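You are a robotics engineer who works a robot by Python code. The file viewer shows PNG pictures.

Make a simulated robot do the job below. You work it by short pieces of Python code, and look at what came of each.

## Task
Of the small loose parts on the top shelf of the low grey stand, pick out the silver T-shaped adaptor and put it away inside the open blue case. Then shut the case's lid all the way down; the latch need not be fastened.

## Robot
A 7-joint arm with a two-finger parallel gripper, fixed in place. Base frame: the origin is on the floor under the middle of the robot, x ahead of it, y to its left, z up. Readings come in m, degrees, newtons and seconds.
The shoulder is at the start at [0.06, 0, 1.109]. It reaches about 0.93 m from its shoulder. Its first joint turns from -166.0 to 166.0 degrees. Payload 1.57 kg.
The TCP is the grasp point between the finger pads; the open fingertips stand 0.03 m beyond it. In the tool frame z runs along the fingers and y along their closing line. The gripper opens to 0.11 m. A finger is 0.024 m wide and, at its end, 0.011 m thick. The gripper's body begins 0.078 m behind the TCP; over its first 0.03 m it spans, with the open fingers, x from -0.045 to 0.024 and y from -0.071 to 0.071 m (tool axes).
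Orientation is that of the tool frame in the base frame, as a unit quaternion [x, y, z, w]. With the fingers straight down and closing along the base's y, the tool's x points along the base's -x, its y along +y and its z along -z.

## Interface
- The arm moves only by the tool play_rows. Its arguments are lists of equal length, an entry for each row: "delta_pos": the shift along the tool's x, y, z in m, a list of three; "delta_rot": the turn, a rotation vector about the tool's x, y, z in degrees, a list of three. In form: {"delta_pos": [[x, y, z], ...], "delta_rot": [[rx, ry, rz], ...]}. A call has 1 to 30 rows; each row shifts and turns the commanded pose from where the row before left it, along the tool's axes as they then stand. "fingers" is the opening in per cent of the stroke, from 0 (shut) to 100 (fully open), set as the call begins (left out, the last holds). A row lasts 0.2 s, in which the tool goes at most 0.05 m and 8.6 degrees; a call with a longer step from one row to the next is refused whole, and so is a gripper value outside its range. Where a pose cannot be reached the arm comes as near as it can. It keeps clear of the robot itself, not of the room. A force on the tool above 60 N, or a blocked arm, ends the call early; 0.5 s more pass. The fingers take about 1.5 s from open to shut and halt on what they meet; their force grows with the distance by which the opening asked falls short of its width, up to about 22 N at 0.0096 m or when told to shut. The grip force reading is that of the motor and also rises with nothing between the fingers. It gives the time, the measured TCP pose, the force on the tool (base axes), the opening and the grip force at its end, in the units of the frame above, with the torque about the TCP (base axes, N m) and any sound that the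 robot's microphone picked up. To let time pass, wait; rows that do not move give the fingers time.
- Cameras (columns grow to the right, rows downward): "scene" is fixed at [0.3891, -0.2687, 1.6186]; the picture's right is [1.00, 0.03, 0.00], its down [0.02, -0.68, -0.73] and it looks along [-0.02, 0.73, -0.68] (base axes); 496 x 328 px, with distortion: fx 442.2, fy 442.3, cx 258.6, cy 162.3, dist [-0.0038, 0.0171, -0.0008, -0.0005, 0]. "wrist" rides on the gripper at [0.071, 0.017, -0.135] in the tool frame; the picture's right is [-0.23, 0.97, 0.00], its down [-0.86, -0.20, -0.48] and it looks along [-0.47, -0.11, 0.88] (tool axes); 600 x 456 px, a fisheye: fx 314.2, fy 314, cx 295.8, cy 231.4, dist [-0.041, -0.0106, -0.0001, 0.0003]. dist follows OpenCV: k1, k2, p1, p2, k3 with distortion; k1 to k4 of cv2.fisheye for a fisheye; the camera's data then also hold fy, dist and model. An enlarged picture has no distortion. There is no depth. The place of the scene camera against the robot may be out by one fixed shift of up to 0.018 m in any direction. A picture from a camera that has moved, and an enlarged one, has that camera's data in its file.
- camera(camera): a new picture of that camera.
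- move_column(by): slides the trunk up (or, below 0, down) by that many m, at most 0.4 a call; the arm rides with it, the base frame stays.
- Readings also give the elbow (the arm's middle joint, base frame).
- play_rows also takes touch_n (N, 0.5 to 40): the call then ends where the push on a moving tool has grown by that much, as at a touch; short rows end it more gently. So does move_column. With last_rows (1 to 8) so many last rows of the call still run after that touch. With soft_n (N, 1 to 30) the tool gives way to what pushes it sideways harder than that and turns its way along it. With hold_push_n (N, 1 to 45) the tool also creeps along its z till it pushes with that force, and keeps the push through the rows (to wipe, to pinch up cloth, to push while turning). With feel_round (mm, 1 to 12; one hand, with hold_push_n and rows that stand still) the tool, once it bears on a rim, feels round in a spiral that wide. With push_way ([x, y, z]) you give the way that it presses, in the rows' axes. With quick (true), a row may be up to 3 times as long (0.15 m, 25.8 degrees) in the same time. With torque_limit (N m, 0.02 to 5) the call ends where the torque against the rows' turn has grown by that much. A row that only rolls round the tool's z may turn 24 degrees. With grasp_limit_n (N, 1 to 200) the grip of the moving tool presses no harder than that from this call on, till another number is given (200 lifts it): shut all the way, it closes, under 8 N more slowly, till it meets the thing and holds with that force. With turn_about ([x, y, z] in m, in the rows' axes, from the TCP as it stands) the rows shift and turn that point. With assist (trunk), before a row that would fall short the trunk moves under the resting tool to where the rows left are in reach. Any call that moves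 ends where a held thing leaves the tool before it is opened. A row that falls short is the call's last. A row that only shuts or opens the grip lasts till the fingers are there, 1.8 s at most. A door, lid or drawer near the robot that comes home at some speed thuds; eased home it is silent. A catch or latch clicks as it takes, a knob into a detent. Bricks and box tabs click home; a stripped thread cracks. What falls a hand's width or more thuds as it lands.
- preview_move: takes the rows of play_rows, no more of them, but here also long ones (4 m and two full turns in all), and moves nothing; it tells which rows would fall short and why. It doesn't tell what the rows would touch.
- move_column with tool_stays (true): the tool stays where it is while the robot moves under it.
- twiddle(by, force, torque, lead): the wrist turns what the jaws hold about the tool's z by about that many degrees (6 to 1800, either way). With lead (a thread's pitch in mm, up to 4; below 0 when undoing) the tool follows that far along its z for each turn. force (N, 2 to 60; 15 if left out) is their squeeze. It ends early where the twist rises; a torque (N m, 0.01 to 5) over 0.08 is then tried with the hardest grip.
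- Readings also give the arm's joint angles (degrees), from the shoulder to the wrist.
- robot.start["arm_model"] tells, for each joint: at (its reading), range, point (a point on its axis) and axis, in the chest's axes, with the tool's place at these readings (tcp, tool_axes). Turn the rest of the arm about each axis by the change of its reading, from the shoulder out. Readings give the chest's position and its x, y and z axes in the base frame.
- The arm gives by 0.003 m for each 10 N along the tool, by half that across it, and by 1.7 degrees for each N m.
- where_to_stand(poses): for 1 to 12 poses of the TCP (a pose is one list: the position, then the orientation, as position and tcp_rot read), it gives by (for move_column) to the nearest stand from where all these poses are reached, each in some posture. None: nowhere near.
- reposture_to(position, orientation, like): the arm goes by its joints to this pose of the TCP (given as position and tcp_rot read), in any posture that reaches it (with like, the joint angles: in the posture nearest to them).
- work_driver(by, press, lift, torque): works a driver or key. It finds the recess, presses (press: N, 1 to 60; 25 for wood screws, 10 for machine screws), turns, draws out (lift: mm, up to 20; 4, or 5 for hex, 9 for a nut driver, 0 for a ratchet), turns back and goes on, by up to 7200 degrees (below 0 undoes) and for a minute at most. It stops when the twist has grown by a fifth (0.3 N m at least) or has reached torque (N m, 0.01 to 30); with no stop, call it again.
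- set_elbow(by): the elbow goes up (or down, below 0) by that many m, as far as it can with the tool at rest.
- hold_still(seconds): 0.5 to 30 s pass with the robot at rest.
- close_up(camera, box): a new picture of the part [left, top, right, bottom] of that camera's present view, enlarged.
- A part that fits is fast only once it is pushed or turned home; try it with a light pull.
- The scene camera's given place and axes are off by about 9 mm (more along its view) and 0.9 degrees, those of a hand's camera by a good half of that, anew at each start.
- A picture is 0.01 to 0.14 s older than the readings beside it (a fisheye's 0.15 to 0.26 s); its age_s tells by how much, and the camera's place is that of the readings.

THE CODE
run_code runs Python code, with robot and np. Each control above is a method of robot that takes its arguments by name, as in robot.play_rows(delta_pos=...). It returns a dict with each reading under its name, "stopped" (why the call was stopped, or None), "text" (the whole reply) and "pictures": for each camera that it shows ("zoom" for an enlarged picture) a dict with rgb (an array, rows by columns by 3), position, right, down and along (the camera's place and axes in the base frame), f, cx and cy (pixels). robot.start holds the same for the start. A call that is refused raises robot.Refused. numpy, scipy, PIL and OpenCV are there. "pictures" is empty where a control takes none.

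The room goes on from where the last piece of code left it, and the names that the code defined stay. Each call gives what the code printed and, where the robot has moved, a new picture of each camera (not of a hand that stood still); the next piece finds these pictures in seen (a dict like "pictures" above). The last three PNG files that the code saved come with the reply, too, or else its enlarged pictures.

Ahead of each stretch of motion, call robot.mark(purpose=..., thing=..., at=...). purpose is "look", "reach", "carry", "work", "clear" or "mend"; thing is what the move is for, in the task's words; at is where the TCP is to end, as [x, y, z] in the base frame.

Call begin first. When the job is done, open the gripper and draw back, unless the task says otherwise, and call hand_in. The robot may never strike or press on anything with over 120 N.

Request:
begin()

```text
The code runs in /workdir/runs/start0.
clock: 0.0
position: [0.1269, 0.3876, 1.2697]
tcp_rot: [0.001, 1.0, 0.0, 0.0]
wrist_force: [-0.8, 0.5, 0.4]
moment: [0.0, 0.0, -0.01]
width: 0.1099
grip_force: 0.0
joint angles: [-80.1, -10.3, 20.1, 70.0, 0.0, 100.2, 80.1]
elbow: [0.0676, 0.0372, 1.4096]
trunk travel left (down, up): [-0.516, 0.074]
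chest position: [-0.0006, 0.0006, 1.1099]
chest axes: [[1.0, 0.0, 0.0], [0.0, 1.0, -0.0001], [0.0, 0.0001, 1.0]]
at 0 s; pictures: scene, wrist
```

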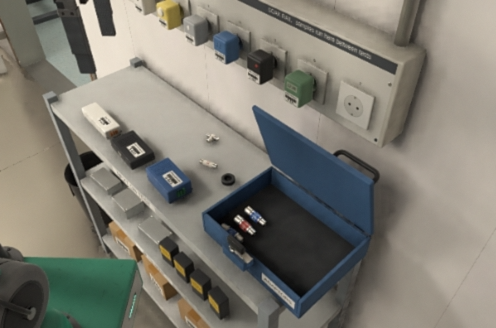

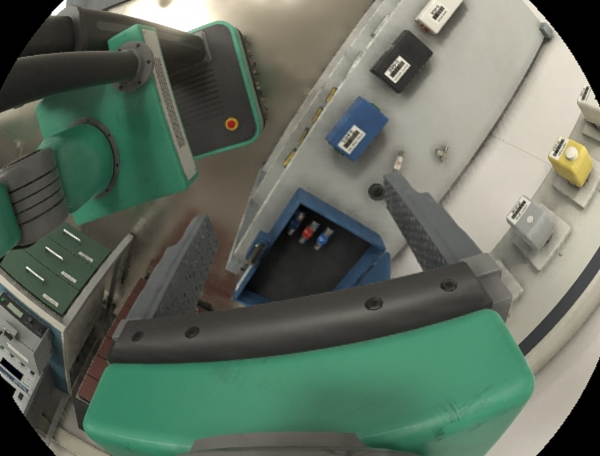

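```python
from PIL import Image
import cv2, json
print(robot.start.keys())
for k,v in robot.start['pictures'].items():
    print(k,{a:b for a,b in v.items() if a!='rgb'})
print(robot.start['arm_model'])
z=robot.close_up(camera='scene',box=[180,115,270,205])
print({a:b for a,b in z['pictures']['zoom'].items() if a!='rgb'}, z['pictures']['zoom']['rgb'].shape)
z2=robot.close_up(camera='scene',box=[180,90,400,328])
z3=robot.close_up(camera='wrist',box=[360,120,470,210])
```

```text
dict_keys(['stopped', 'text', 'clock', 'position', 'tcp_rot', 'wrist_force', 'moment', 'width', 'grip_force', 'joint angles', 'elbow', 'trunk travel left (down, up)', 'chest position', 'chest axes', 'pictures', 'arm_model'])
scene {'position': array([ 0.3891, -0.2687,  1.6186]), 'right': array([0.9997, 0.0258, 0.    ]), 'down': array([ 0.0177, -0.6845, -0.7288]), 'along': array([-0.0188,  0.7285, -0.6848]), 'f': 442.2, 'cx': 258.6, 'cy': 162.3, 'fy': 442.3, 'dist': array([-0.0038,  0.0171, -0.0008, -0.0005,  0.    ]), 'model': 'radial', 'age_s': 0.099}
wrist {'position': array([0.0569, 0.4033, 1.4045]), 'right': array([0.2263, 0.9741, 0.    ]), 'down': array([ 0.8554, -0.1988,  0.4782]), 'along': array([ 0.4658, -0.1082, -0.8783]), 'f': 314.2, 'cx': 295.8, 'cy': 231.4, 'fy': 314.0, 'dist': array([-0.041 , -0.0106, -0.0001,  0.0003]), 'model': 'fisheye', 'age_s': 0.193}
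{'at': [-80.1, -10.26, 20.08, 69.97, 0.01, 100.21, 80.08], 'range': [[-164.0, 164.0], [-84.0, 118.0], [-26.0, 95.0], [2.0, 147.0], [-84.0, 84.0], [-115.0, 115.0], [-172.0, 172.0]], 'point': [[0.06, -0.0001, -0.164], [0.06, -0.0001, 0.0001], [0.0552, -0.0276, 0.154], [0.0661, 0.0346, 0.3018], [0.1146, 0.3121, 0.3902], [0.1277, 0.387, 0.404], [0.1277, 0.3871, 0.334]], 'axis': [[0.0, 0.0001, -1.0], [-0.9851, 0.172, 0.0001], [-0.9851, 0.172, 0.0001], [-0.9851, 0.172, 0.0001], [0.0305, 0.1748, -0.9841], [-0.9851, 0.1722, 0.0001], [-0.0001, 0.0002, -1.0]], 'slides': [False, False, False, False, False, False, False], 'tcp': [0.1277, 0.3871, 0.161], 'tool_axes': [[-1.0, -0.0001, 0.0001], [-0.0001, 1.0, 0.0002], [-0.0001, 0.0002, -1.0]]}
{'position': array([ 0.3891, -0.2687,  1.6186]), 'right': array([0.9997, 0.0258, 0.    ]), 'down': array([ 0.0177, -0.6845, -0.7288]), 'along': array([-0.0188,  0.7285, -0.6848]), 'f': 1592.6, 'cx': 368.9, 'cy': 170.2, 'age_s': 0.099} (324, 496, 3)
at 0 s; pictures: 002_zoom.png, 003_zoom.png, 004_zoom.png
```

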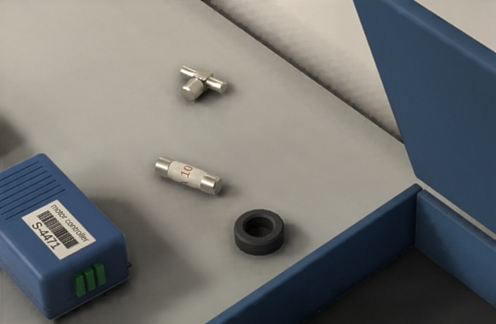

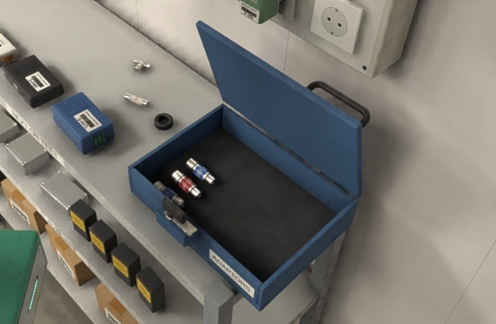

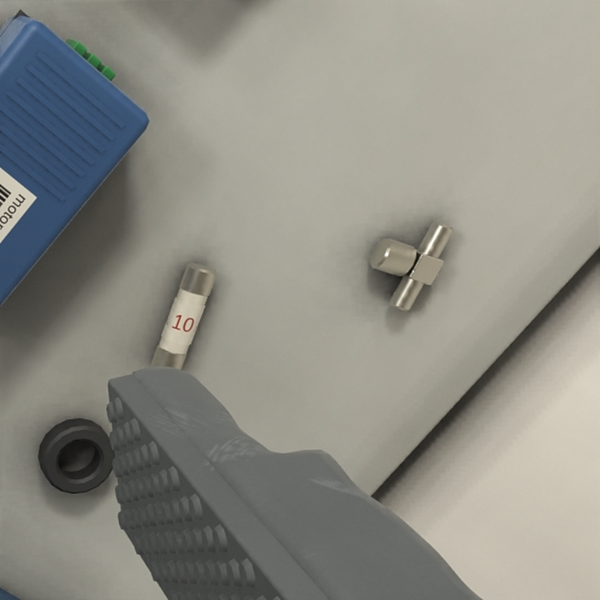

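```python
from scipy.spatial.transform import Rotation as R
def ray(p,u,v):
    if p.get('model')=='fisheye':
        K=np.array([[p['f'],0,p['cx']],[0,p['fy'],p['cy']],[0,0,1]])
        x,y=cv2.fisheye.undistortPoints(np.array([[[u,v]]],float),K,np.array(p['dist'],float))[0,0]
    elif p.get('model')=='radial':
        K=np.array([[p['f'],0,p['cx']],[0,p['fy'],p['cy']],[0,0,1]])
        x,y=cv2.undistortPoints(np.array([[[u,v]]],float),K,np.array(p['dist'],float))[0,0]
    else:
        x=(u-p['cx'])/p['f'];y=(v-p['cy'])/p.get('fy',p['f'])
    d=np.array(p['right'])*x+np.array(p['down'])*y+np.array(p['along'])
    return np.array(p['position']),d/np.linalg.norm(d)
def tri(*rs):
    A=np.zeros((3,3));b=np.zeros(3)
    for o,d in rs:
        M=np.eye(3)-np.outer(d,d);A+=M;b+=M@o
    X=np.linalg.solve(A,b)
    return X,[float(np.linalg.norm(np.cross(X-o,d))) for o,d in rs]
def onz(r,z):
    o,d=r;return o+d*(z-o[2])/d[2]
def proj(p,X):
    X=np.atleast_2d(X)-np.array(p['position'])
    C=np.stack([X@p['right'],X@p['down'],X@p['along']],1)
    K=np.array([[p['f'],0,p['cx']],[0,p.get('fy',p['f']),p['cy']],[0,0,1]])
    if p.get('model')=='fisheye':
        return cv2.fisheye.projectPoints(C[None],np.zeros(3),np.zeros(3),K,np.array(p['dist'],float))[0][0]
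    if p.get('model')=='radial':
        return cv2.projectPoints(C,np.zeros(3),np.zeros(3),K,np.array(p['dist'],float))[0][:,0]
    return (C/C[:,2:])@K.T[:,:2]
np.set_printoptions(precision=4,suppress=True)
S1=z['pictures']['zoom'];S2=z2['pictures']['zoom'];W1=z3['pictures']['zoom']
S0=robot.start['pictures']['scene'];W0=robot.start['pictures']['wrist']
print('T',tri(ray(S1,203,77),ray(W1,425,268)))
print('ring',tri(ray(S1,259,224),ray(W1,76,459)))
print('fuse end',tri(ray(S1,160,165),ray(W1,201,269)))
W2=robot.close_up(camera='wrist',box=[220,170,410,320])['pictures']['zoom']
S3=robot.close_up(camera='scene',box=[190,160,320,290])['pictures']['zoom']
S4=robot.close_up(camera='scene',box=[240,90,400,250])['pictures']['zoom']
```

```text
T (array([0.2449, 0.6552, 0.8502]), [0.006768859350126952, 0.006768859350126934])
ring (array([0.299 , 0.5041, 0.8462]), [0.007031228530645145, 0.007031228530645042])
fuse end (array([0.2244, 0.5644, 0.8442]), [0.00819848468394916, 0.008198484683949])
at 0 s; pictures: 005_zoom.png, 006_zoom.png, 007_zoom.png
```

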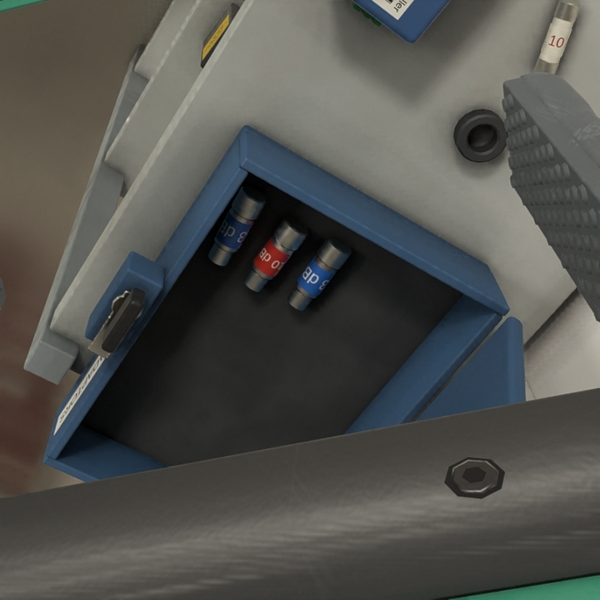

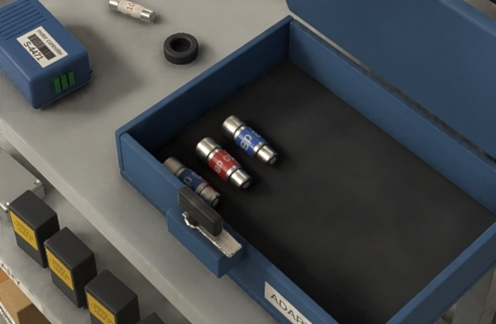

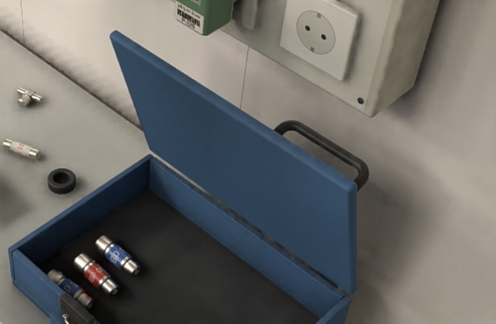

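```python
print('FL',tri(ray(S3,116,132),ray(W2,241,165)))
print('FLbot',tri(ray(S3,121,174),ray(W2,246,126)))
print('BL',tri(ray(S3,291,16),ray(W2,508,310)))
print('FR',tri(ray(S2,260,288),ray(W2,45,460)))
print('red',tri(ray(S3,222,162),ray(W2,272,259)))
print('blue',tri(ray(S3,249,139),ray(W2,317,277)))
for zz in (0.88,0.89,0.9):
  print(zz,[onz(ray(S2,*p),zz) for p in [(129,167),(223,104),(359,199),(260,288)]])
def up(p,name,s=2):
    im=Image.fromarray(p['rgb']);im.resize((im.width*s,im.height*s),Image.LANCZOS).save(name)
S5=robot.close_up(camera='scene',box=[320,130,400,260])['pictures']['zoom']
S6=robot.close_up(camera='scene',box=[200,215,280,290])['pictures']['zoom']
up(S0,'a.png',3);up(S5,'b.png');up(S6,'c.png')
```

```text
FL (array([0.2604, 0.3522, 0.8908]), [0.010878462207198812, 0.010878462207198689])
FLbot (array([0.2596, 0.3558, 0.8283]), [0.01140650125817835, 0.01140650125817847])
BL (array([0.4062, 0.502 , 0.8876]), [0.006041776802031771, 0.006041776802032001])
FR (array([0.4616, 0.1579, 0.8769]), [0.011630729177644232, 0.011630729177644097])
red (array([0.35  , 0.3541, 0.8506]), [0.010172806488140302, 0.010172806488140373])
blue (array([0.3723, 0.3818, 0.8495]), [0.009347272200096866, 0.009347272200097031])
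0.88 [array([0.2515, 0.3538, 0.88  ]), array([0.4009, 0.5031, 0.88  ]), array([0.6085, 0.2996, 0.88  ]), array([0.452 , 0.1476, 0.88  ])]
0.89 [array([0.2534, 0.3453, 0.89  ]), array([0.4008, 0.4927, 0.89  ]), array([0.6055, 0.2919, 0.89  ]), array([0.4512, 0.1419, 0.89  ])]
0.9 [array([0.2552, 0.3369, 0.9   ]), array([0.4006, 0.4822, 0.9   ]), array([0.6025, 0.2842, 0.9   ]), array([0.4503, 0.1363, 0.9   ])]
at 0 s; pictures: a.png, b.png, c.png
```

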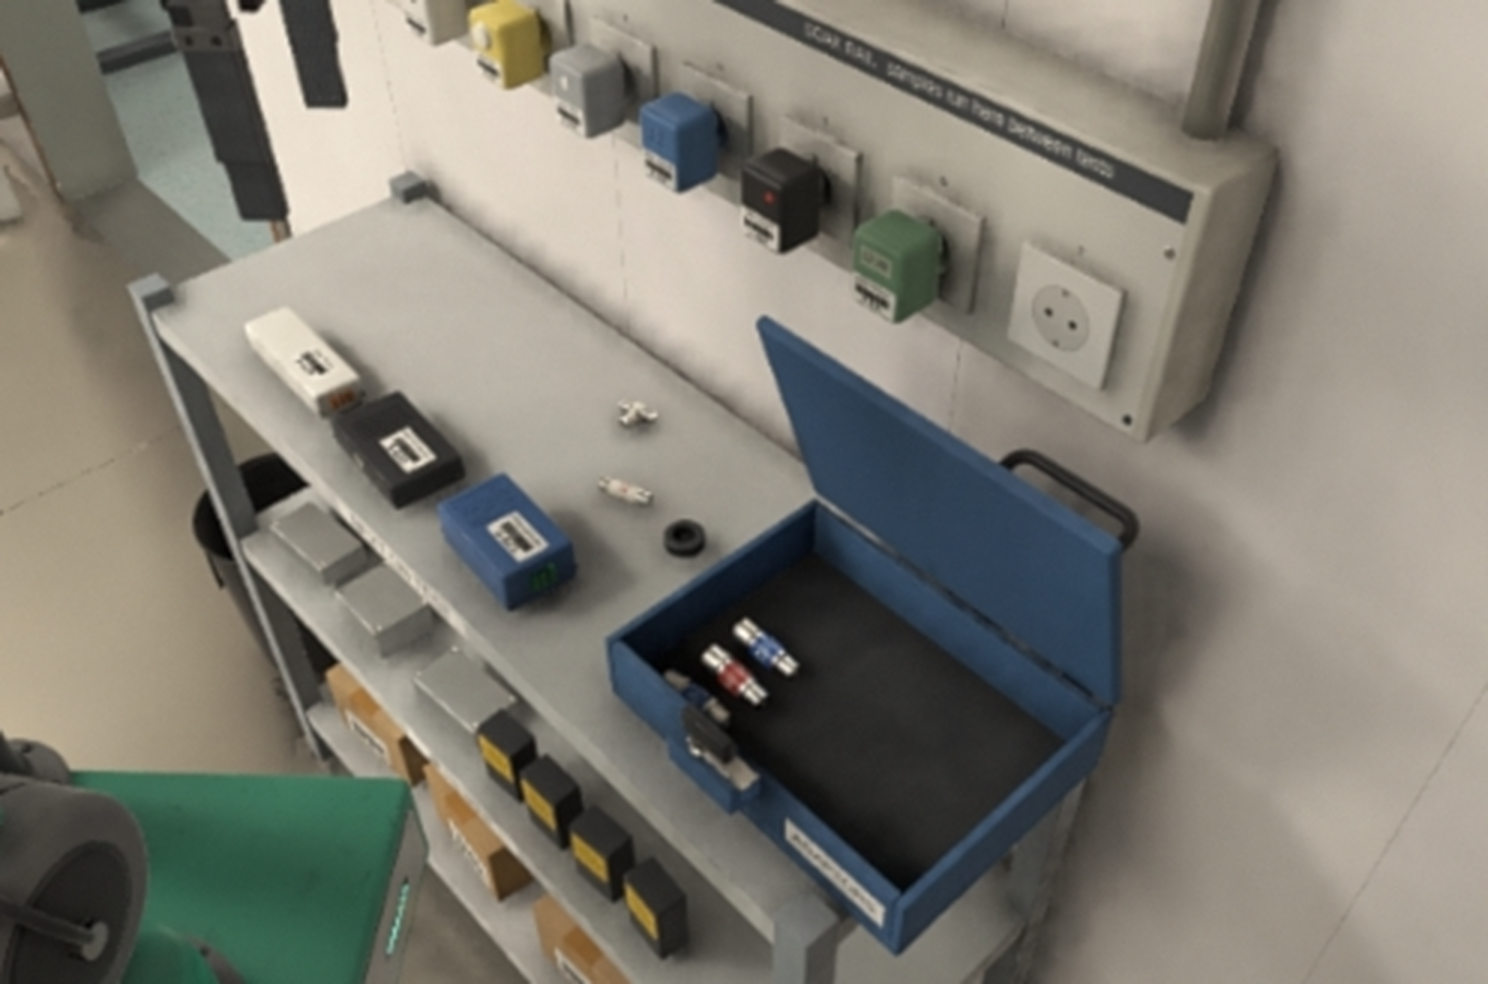

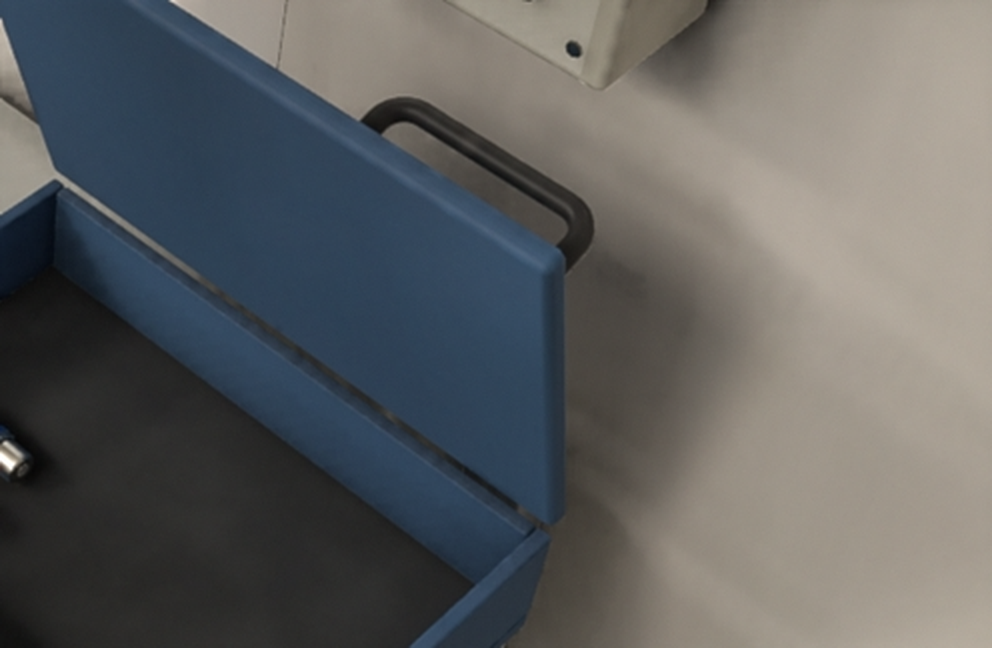

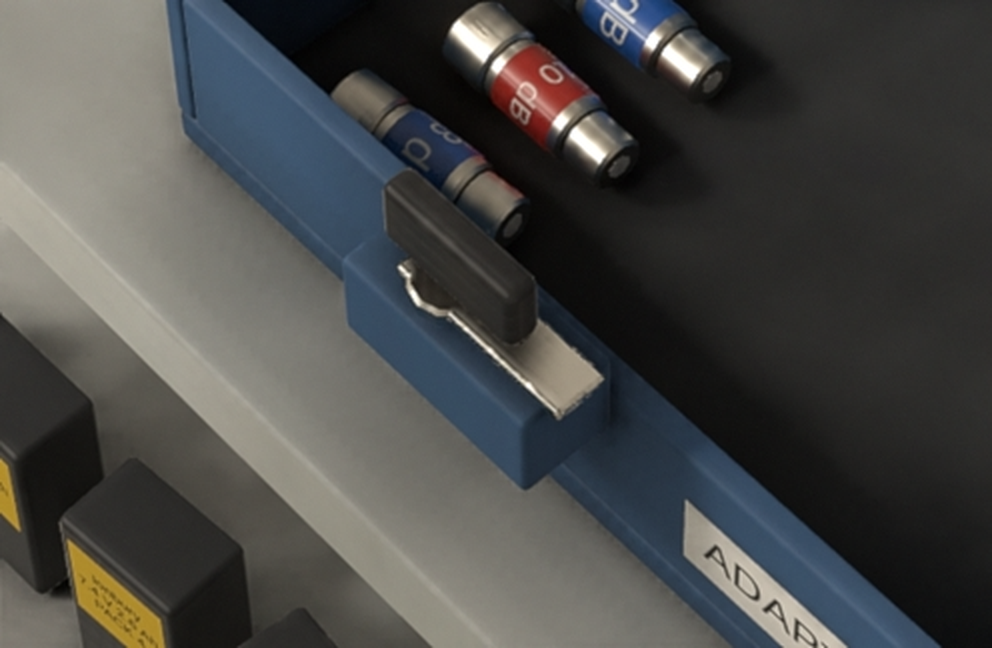

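```python
W3=robot.close_up(camera='wrist',box=[480,110,600,280])['pictures']['zoom']
S7=robot.close_up(camera='scene',box=[145,0,245,70])['pictures']['zoom']
S8=robot.close_up(camera='scene',box=[40,0,160,110])['pictures']['zoom']
up(W3,'a.png',1);up(S7,'b.png');up(S8,'c.png')
```

```text
at 0 s; pictures: a.png, b.png, c.png
```

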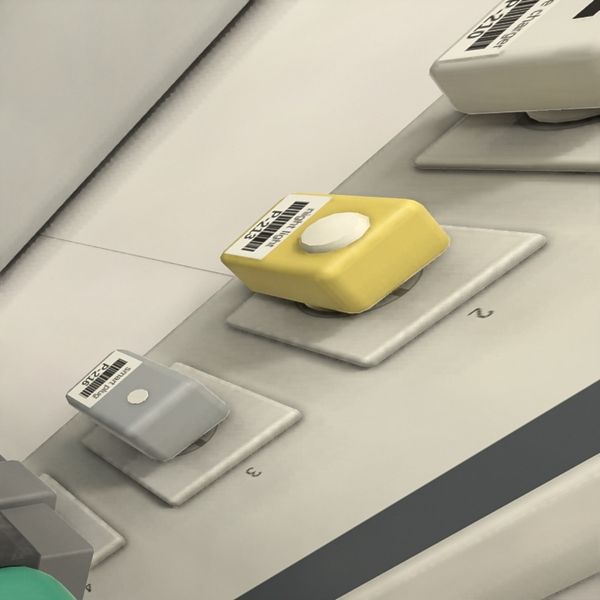

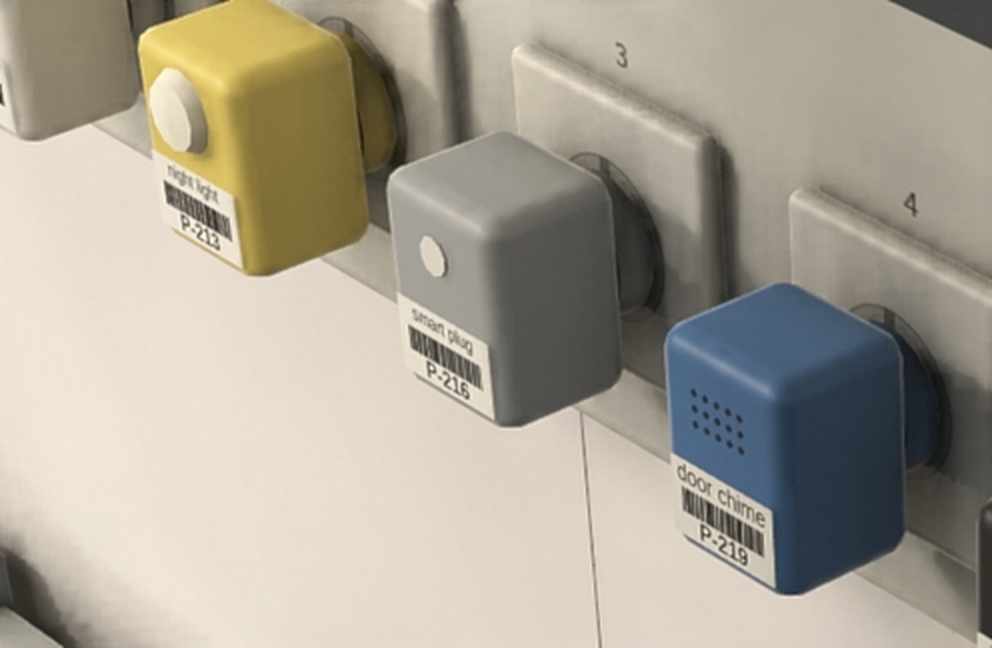

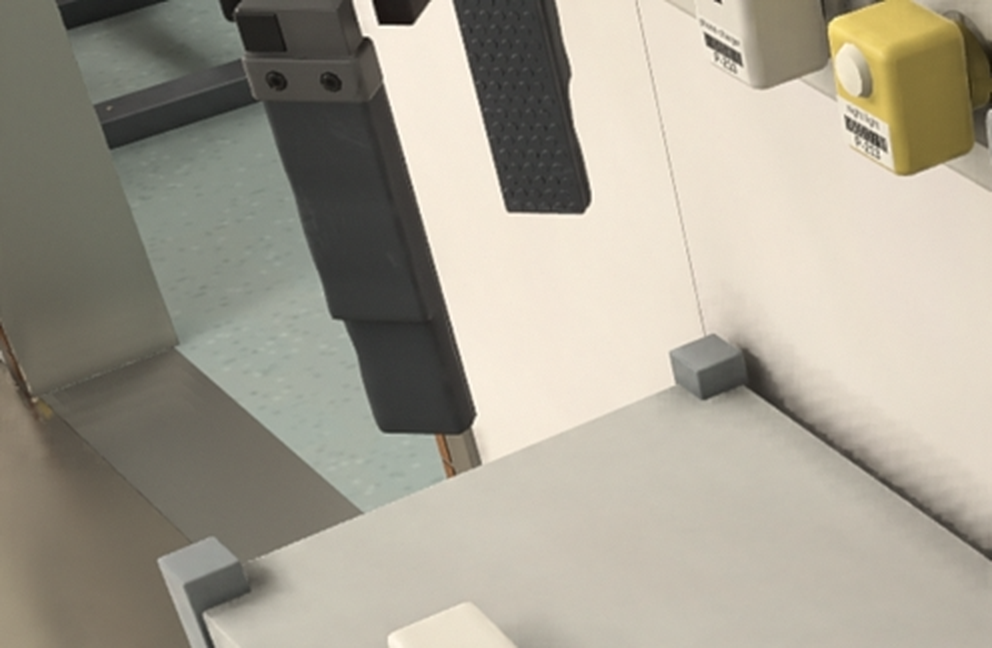

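```python
U=np.array([1,-1,0])/2**.5;V=np.array([1,1,0])/2**.5;Z=np.array([0,0,1.])
def uvz(X): return np.array([X@U,X@V,X[2]])
def xyz(u,v,z): return u*U+v*V+z*Z
for n,a,b in [('grey btn',(432/2,257/2),(137,397)),('yel btn',(170/2,112/2),(335,229)),('3',(622/2,55/2),(253,472)),('plate3 TR',(712/2,140/2),(175,503)),('plate3 TL',(516/2,47/2),(299,412))]:
    X,e=tri(ray(S7,*a),ray(W3,*b));print(n,X,uvz(X),e)
X,e=tri(ray(S8,707/2,352/2),ray(W0,547,29));print('post',X,uvz(X),e)
p0=np.array(robot.start['position'])
for sy in (-1,1):
  for sx in (-1,1):
    for t in (0.055,0.066):
      P=p0+[sx*0.012,sy*t,-0.03]
      print(sx,sy,t,proj(S8,P)*2,proj(W0,P))
for n,X in dict(T=[0.2449, 0.6552, 0.8502],FL=[0.2604, 0.3522, 0.8908],BL=[0.4062, 0.502 , 0.8876],FR=[0.4616, 0.1579, 0.8769]).items(): print(n,uvz(np.array(X)))
# lid corners on planes u=const
def onu(r,u):
    o,d=r;return o+d*(u-o@U)/(d@U)
def onv(r,v):
    o,d=r;return o+d*(v-o@V)/(d@V)
print('lid TL',uvz(onu(ray(S4,111,36),-0.068)),'lid BL',uvz(onu(ray(S4,150,149),-0.068)))
print('lid TR',uvz(onu(ray(S4,352,190),0.218)),'lid BR',uvz(onu(ray(S4,351,292),0.218)))
for v in (0.66,0.68,0.7): print('handle',uvz(onv(ray(S5,405/2,108/2),v)),uvz(onv(ray(S5,575/2,210/2),v)))
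```

```text
grey btn [0.216  0.611  1.1814] [-0.2793  0.5847  1.1814] [7.315360810900793e-05, 7.315360810897098e-05]
yel btn [0.1461 0.6662 1.1897] [-0.3678  0.5744  1.1897] [0.0005026687283638117, 0.0005026687283635681]
3 [0.2564 0.654  1.208 ] [-0.2811  0.6437  1.208 ] [0.0027922525534200093, 0.0027922525534198783]
plate3 TR [0.2788 0.6322 1.1979] [-0.2499  0.6442  1.1979] [0.0025189603249513213, 0.0025189603249514336]
plate3 TL [0.229  0.6704 1.2025] [-0.3121  0.6359  1.2025] [0.0026800779556861226, 0.0026800779556865246]
post [-0.0263  0.955   0.9027] [-0.6939  0.6567  0.9027] [0.0021972468133084544, 0.0021972468133084895]
-1 -1 0.055 [[470.4114 435.4676]] [[201.7395 205.871 ]]
-1 -1 0.066 [[458.2689 457.7375]] [[185.783  209.9723]]
1 -1 0.055 [[558.9361 436.7112]] [[214.9547 240.0565]]
1 -1 0.066 [[547.8076 459.0099]] [[199.4377 243.3571]]
-1 1 0.055 [[578.1633 237.846 ]] [[387.4779 165.4454]]
-1 1 0.066 [[587.7375 220.2866]] [[405.4951 162.2363]]
1 1 0.055 [[657.6828 238.8482]] [[391.8976 203.5593]]
1 1 0.066 [[666.4562 221.2687]] [[409.0063 200.1426]]
T [-0.2901  0.6365  0.8502]
FL [-0.0649  0.4332  0.8908]
BL [-0.0677  0.6422  0.8876]
FR [0.2147 0.4381 0.8769]
lid TL [-0.068   0.5746  1.0888] lid BL [-0.068   0.6347  0.8952]
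lid TR [0.218  0.5847 1.0764] lid BR [0.218  0.6375 0.8904]
handle [0.1018 0.66   1.0281] [0.1839 0.66   1.0292]
handle [0.0891 0.68   1.0076] [0.1741 0.68   1.0087]
handle [0.0765 0.7    0.987 ] [0.1643 0.7    0.9882]
at 0 s; pictures: none, as the robot has not moved
```

```python
WF1=robot.close_up(camera='wrist',box=[150,195,250,295])['pictures']['zoom']
WF2=robot.close_up(camera='wrist',box=[360,150,460,250])['pictures']['zoom']
WT=robot.close_up(camera='wrist',box=[418,129,466,177])['pictures']['zoom']
ST=robot.close_up(camera='scene',box=[192,124,232,152])['pictures']['zoom']
def draw(p,pts,name,s=1,col=(255,0,0)):
    im=cv2.resize(np.ascontiguousarray(p['rgb']),None,fx=s,fy=s,interpolation=cv2.INTER_CUBIC)
    for q in proj(p,np.array(pts)):
        cv2.circle(im,(int(round((q[0]+.5)*s-.5)),int(round((q[1]+.5)*s-.5))),2,col,-1)
    if name: Image.fromarray(im).save(name)
    return im
pts=[p0+[sx*0.012,sy*t,-0.03] for sy in(-1,1) for sx in (-1,1) for t in (0.055,0.066)]+[p0+[sx*0.012,sy*0.055,zz] for sy in(-1,1) for sx in (-1,1) for zz in (-0.02,-0.01,0,0.01,0.02,0.03)]
a=draw(WF1,pts,None);b=draw(WF2,pts,None)
Image.fromarray(np.hstack([a,b])).save('a.png')
up(WT,'b.png',1);up(ST,'c.png',2)
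```

```text
at 0 s; pictures: a.png, b.png, c.png
```

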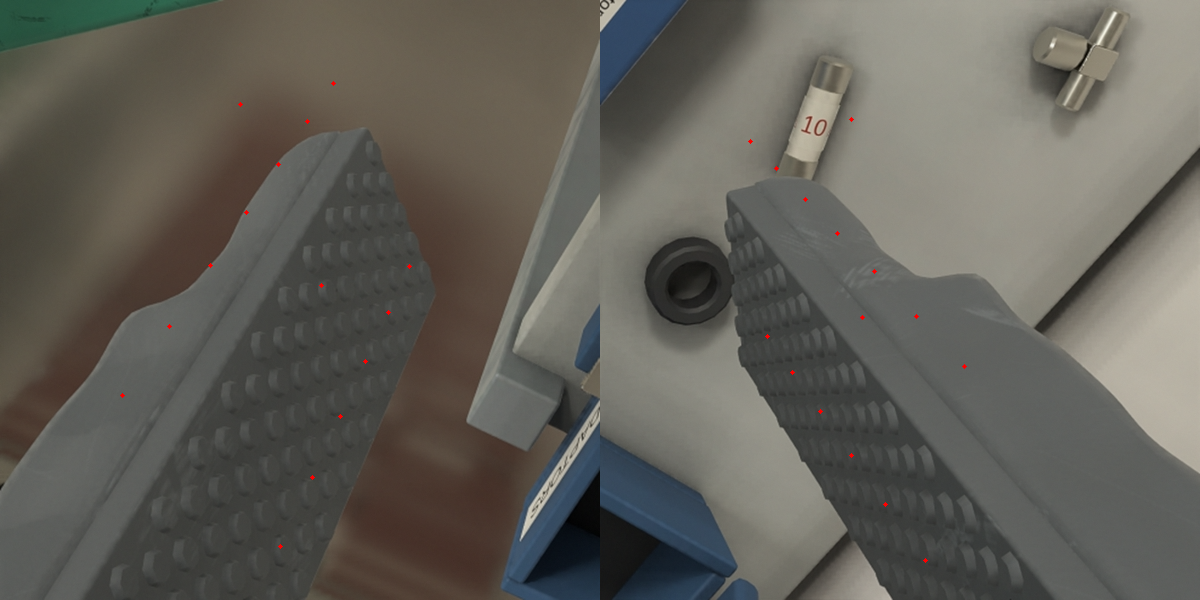

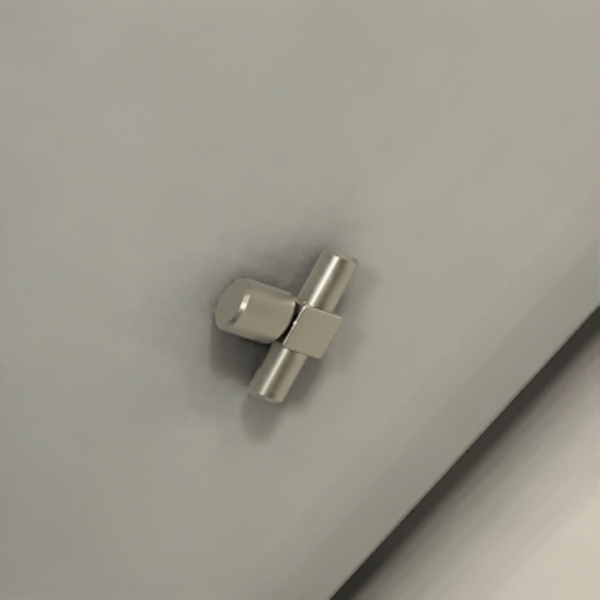

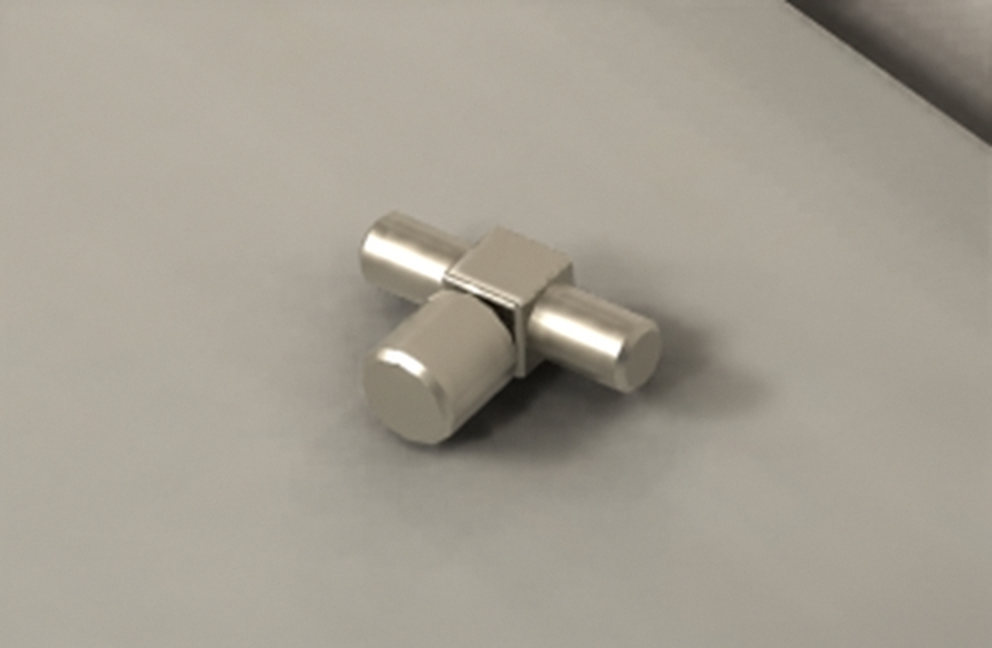

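```python
from scipy.optimize import least_squares
last=robot.start
def pose(r): return np.array(r['position'],float),R.from_quat(r['tcp_rot'])
P0=pose(robot.start)
for w in (W0,W1,W2,W3,WF1,WF2,WT): w['pose']=P0
def corr(p,th):
    q=dict(p)
    if 'pose' in p:
        Rt=p['pose'][1]; dp=Rt.apply(th[6:9]); dR=R.from_rotvec(Rt.apply(th[9:12]))
    else:
        dp=th[0:3]; dR=R.from_rotvec(th[3:6])
    q['position']=np.array(p['position'])+dp
    for k in('right','down','along'): q[k]=dR.apply(np.array(p[k]))
    return q
obs={ # name: [(pic,u,v)]
'Tcube':[(ST,510/2,265/2),(WT,313,331)],
'Tstem':[(ST,398/2,402/2),(WT,230,303)],
'ring':[(S1,259,224),(W1,76,459)],
'FL':[(S3,116,132),(W2,241,165)],
'FLb':[(S3,121,174),(W2,246,126)],
'BL':[(S3,291,16),(W2,508,310)],
'FR':[(S2,260,288),(W2,45,460)],
'red':[(S3,222,162),(W2,272,259)],
'blue':[(S3,249,139),(W2,317,277)],
'gb':[(S7,216,128.5),(W3,137,397)],
'yb':[(S7,85,56),(W3,335,229)],
'n3':[(S7,311,27.5),(W3,253,472)],
'post':[(S8,353.5,176),(W0,547,29)],
}
# finger observations: (pic,u,v,pose,tool point)
fobs=[(WF1,368,128,P0,[.0105,-.055,.03]),(WF1,435,292,P0,[-.0105,-.055,.03]),(WF2,127,192,P0,[.0105,.055,.03]),(WF2,139,355,P0,[-.0105,.055,.03]),
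(S8,507/2,211/2,P0,[.0105,.055,.03]),(S8,584/2,213/2,P0,[-.0105,.055,.03]),(S8,476/2,416/2,P0,[-.0105,-.055,.03])]
sig=np.array([.011,.011,.011]+[np.radians(.55)]*3+[.003]*3+[np.radians(.3)]*3)
def angres(p,u,v,X,th):
    o,d=ray(corr(p,th),u,v);w=X-o;n=np.linalg.norm(w)
    return np.cross(w/n,d),n
def BA(extra=None,fs=0.002):
    names=list(obs)
    x0=np.concatenate([np.zeros(12)]+[tri(*[ray(*o) for o in obs[n]])[0] for n in names])
    def f(x):
        th=x[:12];P=dict(zip(names,x[12:].reshape(-1,3)));r=[th/sig]
        for n in names:
            for p,u,v in obs[n]: r.append(angres(p,u,v,P[n],th)[0]/0.002)
        for p,u,v,ps,t in fobs:
            a,n=angres(p,u,v,ps[0]+ps[1].apply(t),th);r.append(a*n/fs)
        r.append(np.array([P['FL'][2]-P['BL'][2],P['FL'][2]-P['FR'][2]])/0.002)
        if extra: r.append(extra(P))
        return np.concatenate(r)
    s=least_squares(f,x0,loss='soft_l1',x_scale=0.01)
    return s.x[:12],dict(zip(names,s.x[12:].reshape(-1,3))),s
th,P,s=BA()
print(th[:3],np.degrees(th[3:6]),th[6:9],np.degrees(th[9:]),s.cost)
for n in P: print(n,P[n],uvz(P[n]),np.round(tri(*[ray(corr(p,th),u,v) for p,u,v in obs[n]])[1],4))
zt=P['Tstem'][2]
a=onz(ray(corr(ST,th),378/2,246/2),zt);b=onz(ray(corr(ST,th),644/2,357/2),zt);print(a,b,np.linalg.norm(b-a),np.degrees(np.arctan2(*(b-a)[1::-1])))
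a=onz(ray(corr(WT,th),341,255),zt);b=onz(ray(corr(WT,th),264,396),zt);print(a,b,np.linalg.norm(b-a),np.degrees(np.arctan2(*(b-a)[1::-1])))
```

```text
[ 0.0144  0.0111 -0.0049] [-0.3301 -0.7088  0.2104] [ 0.0061  0.0012 -0.005 ] [-0.0948  0.0286  0.3468] 7.605316471360419
Tcube [0.2583 0.6775 0.8219] [-0.2964  0.6617  0.8219] [0.0002 0.0002]
Tstem [0.2473 0.6584 0.8171] [-0.2906  0.6404  0.8171] [0.0007 0.0007]
ring [0.3128 0.5144 0.8232] [-0.1426  0.585   0.8232] [0.0011 0.0011]
FL [0.2731 0.3564 0.8719] [-0.0589  0.4452  0.8719] [0.0004 0.0004]
FLb [0.2718 0.3605 0.8097] [-0.0627  0.4471  0.8097] [0.0004 0.0004]
BL [0.422  0.5099 0.8713] [-0.0621  0.659   0.8713] [0.0005 0.0005]
FR [0.4742 0.1566 0.8712] [0.2246 0.446  0.8712] [0.0001 0.0001]
red [0.3641 0.3577 0.8352] [0.0045 0.5104 0.8352] [0.0003 0.0003]
blue [0.387  0.386  0.8338] [0.0007 0.5466 0.8338] [0.0001 0.0001]
gb [0.2294 0.6353 1.1611] [-0.287   0.6114  1.1611] [0. 0.]
yb [0.1547 0.7062 1.1626] [-0.3899  0.6087  1.1626] [0.0004 0.0004]
n3 [0.271  0.6782 1.1911] [-0.2879  0.6712  1.1911] [0.0004 0.0004]
post [-0.0396  1.0452  0.832 ] [-0.7671  0.711   0.832 ] [0.001 0.001]
[0.241  0.6857 0.8171] [0.2749 0.6666 0.8171] 0.03891636136672965 -29.317680031175804
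[0.2417 0.6865 0.8171] [0.2748 0.6674 0.8171] 0.03819590576862722 -30.0140682664279
at 0 s; pictures: none, as the robot has not moved
```

```python
from scipy.spatial.transform import Slerp
from scipy.interpolate import CubicSpline, PchipInterpolator
def orient(head,tilt,roll=0):
    h=np.radians(head);t=np.radians(tilt)
    H=np.array([np.cos(h),np.sin(h),0])
    zt=np.sin(t)*H-np.cos(t)*Z; xt=-np.cos(t)*H-np.sin(t)*Z
    return R.from_matrix(np.stack([xt,np.cross(zt,xt),zt],1))*R.from_euler('z',roll,degrees=True)
def rows(start,poses):
    p,r=start;dp=[];dr=[]
    for q,s in poses:
        dp.append(r.inv().apply(q-p).tolist());dr.append((r.inv()*s).as_rotvec(degrees=True).tolist());p,r=q,s
    return dict(delta_pos=dp,delta_rot=dr)
def ease(n):
    t=np.arange(1,n+1)/n;return t*t*(3-2*t)
def line(start,end,n,e=True):
    sl=Slerp([0,1],R.concatenate([start[1],end[1]]))
    return [(start[0]+(end[0]-start[0])*s,sl(s)) for s in (ease(n) if e else np.arange(1,n+1)/n)]
def mx(rw): return np.linalg.norm(rw['delta_pos'],axis=1).max(),np.linalg.norm(rw['delta_rot'],axis=1).max()
Rg=orient(60,27)
Hd=np.array([.5,.866,0])
bar=np.array([0.258,0.677,0.817])
C=bar-0.002*Hd;C[2]=0.8115
tcp_g=C-Rg.apply([0.0105,0,0.03])
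pre=tcp_g-Rg.apply([0,0,0.075])
print(tcp_g,pre,uvz(pre),uvz(pre-Rg.apply([0,0,.243])))
rw=rows(P0,line(P0,(pre,Rg),15));print(mx(rw))
print(robot.preview_move(**rw)['text'])
print(robot.preview_move(**rows(P0,[(pre,Rg),(tcp_g,Rg)]))['text'])
```

```text
[0.2549 0.6716 0.843 ] [0.2378 0.6421 0.9098] [-0.2858  0.6222  0.9098] [-0.2573  0.5156  1.1263]
(np.float64(0.04538418810163238), np.float64(6.52819991856009))
would fall short: row 7, 8, 9, 10, 11, 12, 13, 14 (row 7: joint 4, 5 at its end (1 is at the shoulder); short by 0.012 m and 2.0 degrees; another posture of the arm reaches the last pose; with assist the robot looks for a place from which the rows are in reach)
would fall short: row 1, 2 (row 1: joint 4, 5 at its end (1 is at the shoulder); short by 0.263 m and 38.0 degrees; another posture of the arm reaches the last pose; with assist the robot looks for a place from which the rows are in reach)
at 0 s; pictures: scene, wrist
```

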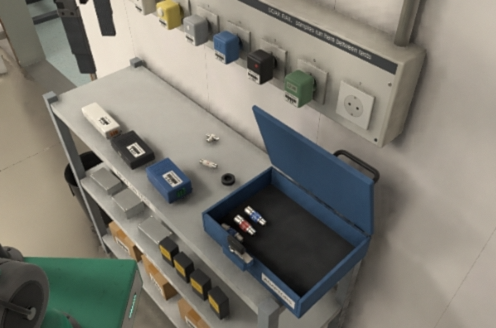

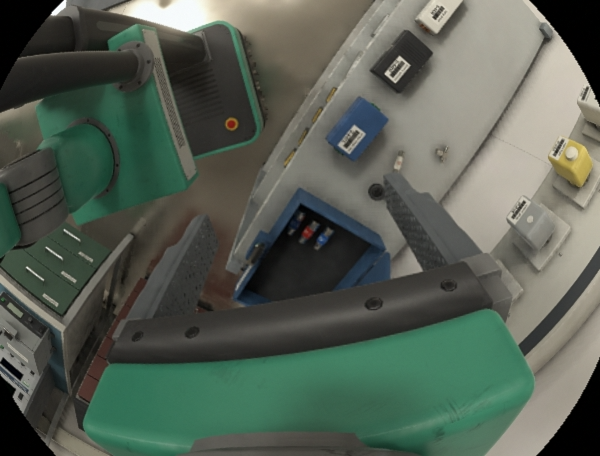

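```python
AM=robot.start['arm_model'];q0=np.array(AM['at']);lim=np.array(AM['range'])
def fk(q,chest=None,pts=False):
    chest=np.array(last['chest position']) if chest is None else np.array(chest)
    Rm=R.identity();t=np.zeros(3);J=[]
    for i in range(7):
        a=np.array(AM['axis'][i]);a/=np.linalg.norm(a);c=np.array(AM['point'][i])
        J.append(Rm.apply(c)+t+chest)
        Ri=R.from_rotvec(a*np.radians(q[i]-q0[i]));ti=c-Ri.apply(c)
        t=Rm.apply(ti)+t;Rm=Rm*Ri
    p=Rm.apply(AM['tcp'])+t+chest;r=Rm*R.from_matrix(np.array(AM['tool_axes']).T)
    return (p,r,np.array(J)) if pts else (p,r)
def ik(ps,qs,chest=None,w=1e-5):
    def f(q):
        p,r=fk(q,chest);return np.concatenate([p-ps[0],0.3*(r*ps[1].inv()).as_rotvec(),w*(q-qs)])
    s=least_squares(f,np.clip(qs,lim[:,0]+.01,lim[:,1]-.01),bounds=(lim[:,0],lim[:,1]));return s.x,np.linalg.norm(s.fun[:6])
print(fk(q0)[0])
for seed in ([-74,20,30,70,0,40,0],[-74,10,40,70,0,40,0]):
    q,e=ik((pre,Rg),np.array(seed,float));print(q,e);print(np.array([uvz(j) for j in fk(q,pts=True)[2]]))
    q2,e=ik((tcp_g,Rg),q);print(q2,e);print(np.array([uvz(j) for j in fk(q2,pts=True)[2]]))
qpre,e=ik((pre,Rg),np.array([-74,20,30,70,0,40,0.]))
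path=[fk(q0+(qpre-q0)*s) for s in ease(17)]
for s,(p,r) in zip(ease(17),path): print(uvz(p),uvz(p-r.apply([0,0,.243])))
rw=rows(P0,path);print(mx(rw))
print(robot.preview_move(**rw)['text'])
print(robot.where_to_stand(poses=[list(pre)+list(Rg.as_quat()),list(tcp_g)+list(Rg.as_quat())])['text'])
```

```text
[0.1271 0.3877 1.2709]
[-78.6315  28.9926  30.2994  63.4912   9.7546  31.0845  11.644 ] 5.449577073801801e-07
[[ 0.0416  0.0424  0.9459]
 [ 0.0416  0.0424  1.11  ]
 [-0.0003  0.1054  1.2468]
 [-0.0852  0.2332  1.2949]
 [-0.2327  0.4549  1.1674]
 [-0.2573  0.5156  1.1263]
 [-0.2655  0.5463  1.064 ]]
[-77.4791  43.3709  27.8774  53.4261   8.9835  29.1144  11.2702] 7.705136365861621e-07
[[ 0.0416  0.0424  0.9459]
 [ 0.0416  0.0424  1.11  ]
 [-0.016   0.1329  1.2237]
 [-0.1019  0.2679  1.239 ]
 [-0.2425  0.489   1.1028]
 [-0.2661  0.5484  1.0595]
 [-0.2744  0.5792  0.9971]]
[-78.6511  26.2576  37.0434  58.2122   9.8987  32.3375  11.4013] 8.699876279136147e-07
[[ 0.0416  0.0424  0.9459]
 [ 0.0416  0.0424  1.11  ]
 [ 0.0033  0.0999  1.2503]
 [-0.0833  0.2301  1.2875]
 [-0.2323  0.4541  1.166 ]
 [-0.2573  0.5156  1.1263]
 [-0.2655  0.5463  1.064 ]]
[-77.4941  41.2145  33.9117  48.341    9.0994  30.3078  11.0613] 8.189866419315968e-07
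[[ 0.0416  0.0424  0.9459]
 [ 0.0416  0.0424  1.11  ]
 [-0.0137  0.1292  1.2277]
 [-0.1     0.2648  1.2321]
 [-0.2422  0.4881  1.1015]
 [-0.2661  0.5484  1.0595]
 [-0.2744  0.5792  0.9971]]
[-0.1865  0.3675  1.2679] [-0.1858  0.3667  1.5109]
[-0.1929  0.3774  1.2591] [-0.1902  0.3741  1.5021]
[-0.2023  0.3927  1.2452] [-0.1968  0.3853  1.4881]
[-0.2139  0.4122  1.2266] [-0.205   0.3995  1.4691]
[-0.2267  0.4347  1.2037] [-0.214   0.4154  1.4456]
[-0.2396  0.4591  1.1771] [-0.2232  0.432   1.418 ]
[-0.2517  0.4842  1.1476] [-0.232   0.4485  1.3871]
[-0.2625  0.509   1.1159] [-0.2399  0.4639  1.3536]
[-0.2713  0.5324  1.0831] [-0.2464  0.4776  1.3186]
[-0.278   0.5537  1.0503] [-0.2515  0.4892  1.2831]
[-0.2826  0.5724  1.0186] [-0.2551  0.4984  1.2484]
[-0.2854  0.5881  0.9891] [-0.2572  0.5053  1.2158]
[-0.2866  0.6007  0.9629] [-0.2581  0.51    1.1866]
[-0.2868  0.6102  0.941 ] [-0.2582  0.513   1.1618]
[-0.2865  0.6169  0.9242] [-0.2579  0.5147  1.1428]
[-0.286   0.6209  0.9136] [-0.2575  0.5154  1.1306]
[-0.2858  0.6222  0.9098] [-0.2573  0.5156  1.1263]
(np.float64(0.04158594686062635), np.float64(5.810197252013917))
every row is in reach
by: 0.0
at 0 s; pictures: scene, wrist
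```

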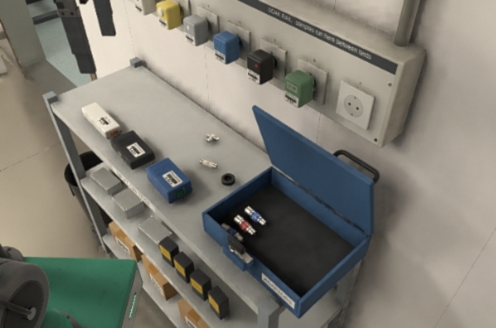

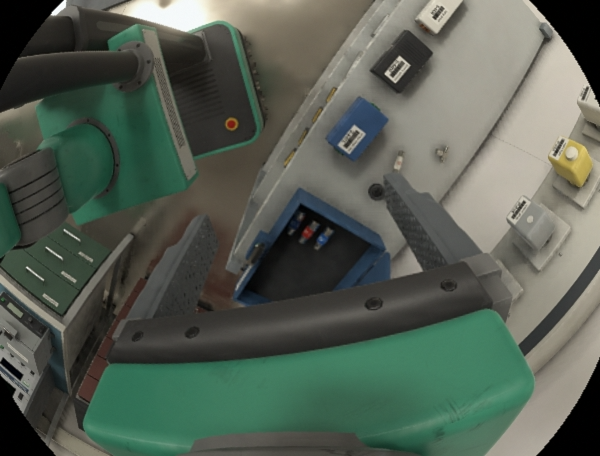

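```python
import itertools
def boxpts(x,y,z,n=7): return np.array(list(itertools.product(np.linspace(*x,n),np.linspace(*y,n),np.linspace(*z,n))))
BODY=np.vstack([boxpts((-.05,.03),(-.085,.085),(-.15,-.078)),boxpts((-.05,.05),(-.05,.05),(-.29,-.15))])
def dbox(Q,lo,hi): return np.linalg.norm(np.maximum(0,np.maximum(np.array(lo)-Q,Q-np.array(hi))),axis=1).min()
M=np.stack([U,V,Z],1)
def clear(ps): return dbox((ps[0]+ps[1].apply(BODY))@M,[-.6,.605,1.11],[.05,.7,1.19])
rad=np.array([np.cos(np.radians(79)),np.sin(np.radians(79)),0])
ss=ease(17)
path=[]
for s_ in ss:
    p,r=fk(q0+(qpre-q0)*s_);path.append((p-rad*0.06*np.sin(np.pi*s_**1.3),r))
for ps in path: print(uvz(ps[0]),round(clear(ps),3))
print(clear((tcp_g,Rg)))
rw=rows(P0,path);print(mx(rw))
print(robot.preview_move(**rw)['text'])
```

```text
[-0.1863  0.3671  1.2679] 0.212
[-0.1913  0.3752  1.2591] 0.202
[-0.1982  0.3866  1.2452] 0.187
[-0.2058  0.4002  1.2266] 0.169
[-0.2133  0.4149  1.2037] 0.148
[-0.2202  0.4303  1.1771] 0.126
[-0.2263  0.4465  1.1476] 0.104
[-0.2321  0.4639  1.1159] 0.086
[-0.2381  0.4832  1.0831] 0.073
[-0.2449  0.5046  1.0503] 0.063
[-0.2525  0.5278  1.0186] 0.05
[-0.2607  0.5516  0.9891] 0.041
[-0.2688  0.5743  0.9629] 0.027
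[-0.2759  0.594   0.941 ] 0.02
[-0.2813  0.6092  0.9242] 0.017
[-0.2847  0.6188  0.9136] 0.016
[-0.2858  0.6222  0.9098] 0.013
0.012771148457387485
(np.float64(0.040025702583542364), np.float64(5.810197252013917))
every row is in reach
at 0 s; pictures: scene, wrist
```

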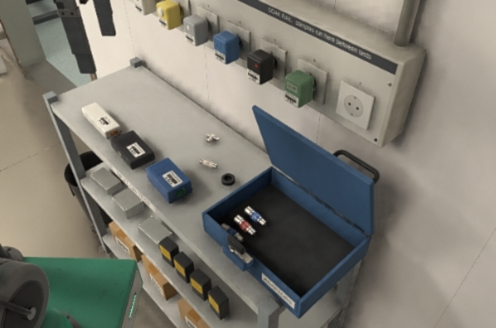

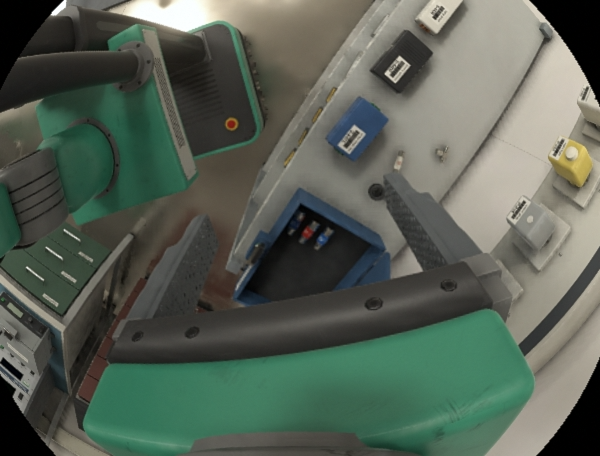

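```python
Rg=orient(60,31)
tcp_g=C-Rg.apply([0.0105,0,0.03])
pre=tcp_g-Rg.apply([0,0,0.07])-0.018*Hd
qpre,e=ik((pre,Rg),np.array([-74,20,30,70,0,40,0.]))
path=[]
for s_ in ease(16):
    p,r=fk(q0+(qpre-q0)*s_);path.append((p-rad*0.05*np.sin(np.pi*s_**1.3),r))
path[-1]=(pre,Rg)
print([round(clear(ps),3) for ps in path],clear((tcp_g,Rg)))
rw=rows(P0,path);print(mx(rw))
pv=robot.preview_move(**rw)['text'];print(pv)
if 'every row is in reach' in pv:
    robot.mark(purpose='reach',thing='silver T-shaped adaptor',at=tcp_g.tolist())
    last=robot.play_rows(**rw,fingers=58);print(last['text'])
```

```text
[np.float64(0.211), np.float64(0.199), np.float64(0.182), np.float64(0.161), np.float64(0.137), np.float64(0.113), np.float64(0.092), np.float64(0.079), np.float64(0.071), np.float64(0.062), np.float64(0.057), np.float64(0.053), np.float64(0.046), np.float64(0.048), np.float64(0.048), np.float64(0.049)] 0.033028939365062626
(np.float64(0.04118589966492991), np.float64(6.355103674046691))
every row is in reach
clock: 3.6
position: [0.2267, 0.6241, 0.9026]
tcp_rot: [-0.48, 0.836, 0.132, 0.23]
wrist_force: [0.0, -0.4, 0.1]
moment: [-0.05, 0.0, 0.0]
width: 0.0642
grip_force: 0.0
joint angles: [-80.2, 20.0, 40.4, 66.1, 11.2, 24.0, 13.0]
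elbow: [0.0966, 0.2041, 1.3009]
joints allow a turn about the tool's z of: [160.0, -180.0]
trunk travel left (down, up): [-0.516, 0.074]
chest position: [-0.0007, 0.0008, 1.1099]
chest axes: [[1.0, 0.0, 0.0001], [0.0, 1.0, -0.0002], [-0.0001, 0.0002, 1.0]]
at 4 s; pictures: scene, wrist
```

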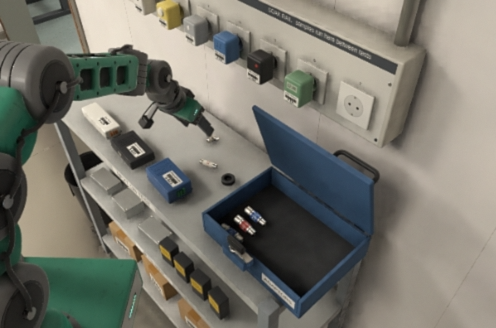

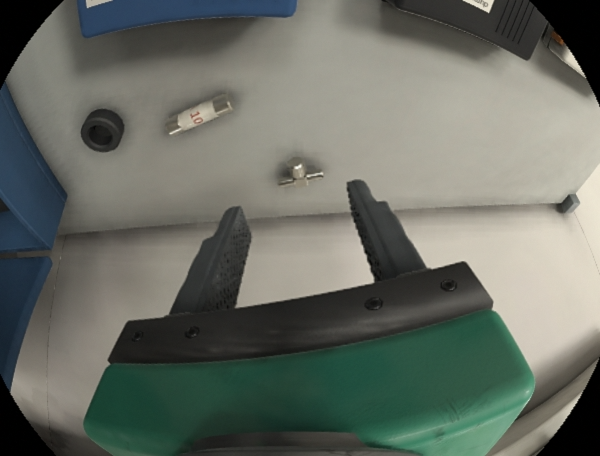

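```python
def wpose(p,pos):
    # exact tool rotation from the camera's axes
    A0=np.stack([W0['right'],W0['down'],W0['along']],1);A=np.stack([p['right'],p['down'],p['along']],1)
    return np.array(pos,float),R.from_matrix(A)*R.from_matrix(A0).inv()*P0[1]
Wb=seen['wrist'];P1=wpose(Wb,last['position']);Wb['pose']=P1
print((P1[1]*Rg.inv()).as_rotvec(degrees=True),P1[0]-pre)
def cu(cam,box,ps=None):
    p=robot.close_up(camera=cam,box=box)['pictures']['zoom']
    if cam=='wrist': p['pose']=ps
    return p
Wb1=cu('wrist',[215,110,385,280],P1)
Wb2=cu('wrist',[70,60,250,200],P1)
Sb1=cu('scene',[130,50,250,160])
up(Wb1,'a.png',2);up(Wb2,'b.png',1);up(Sb1,'c.png',2)
```

```text
[-0.2144  0.122  -0.212 ] [-0.      0.0012 -0.    ]
at 4 s; pictures: a.png, b.png, c.png
```

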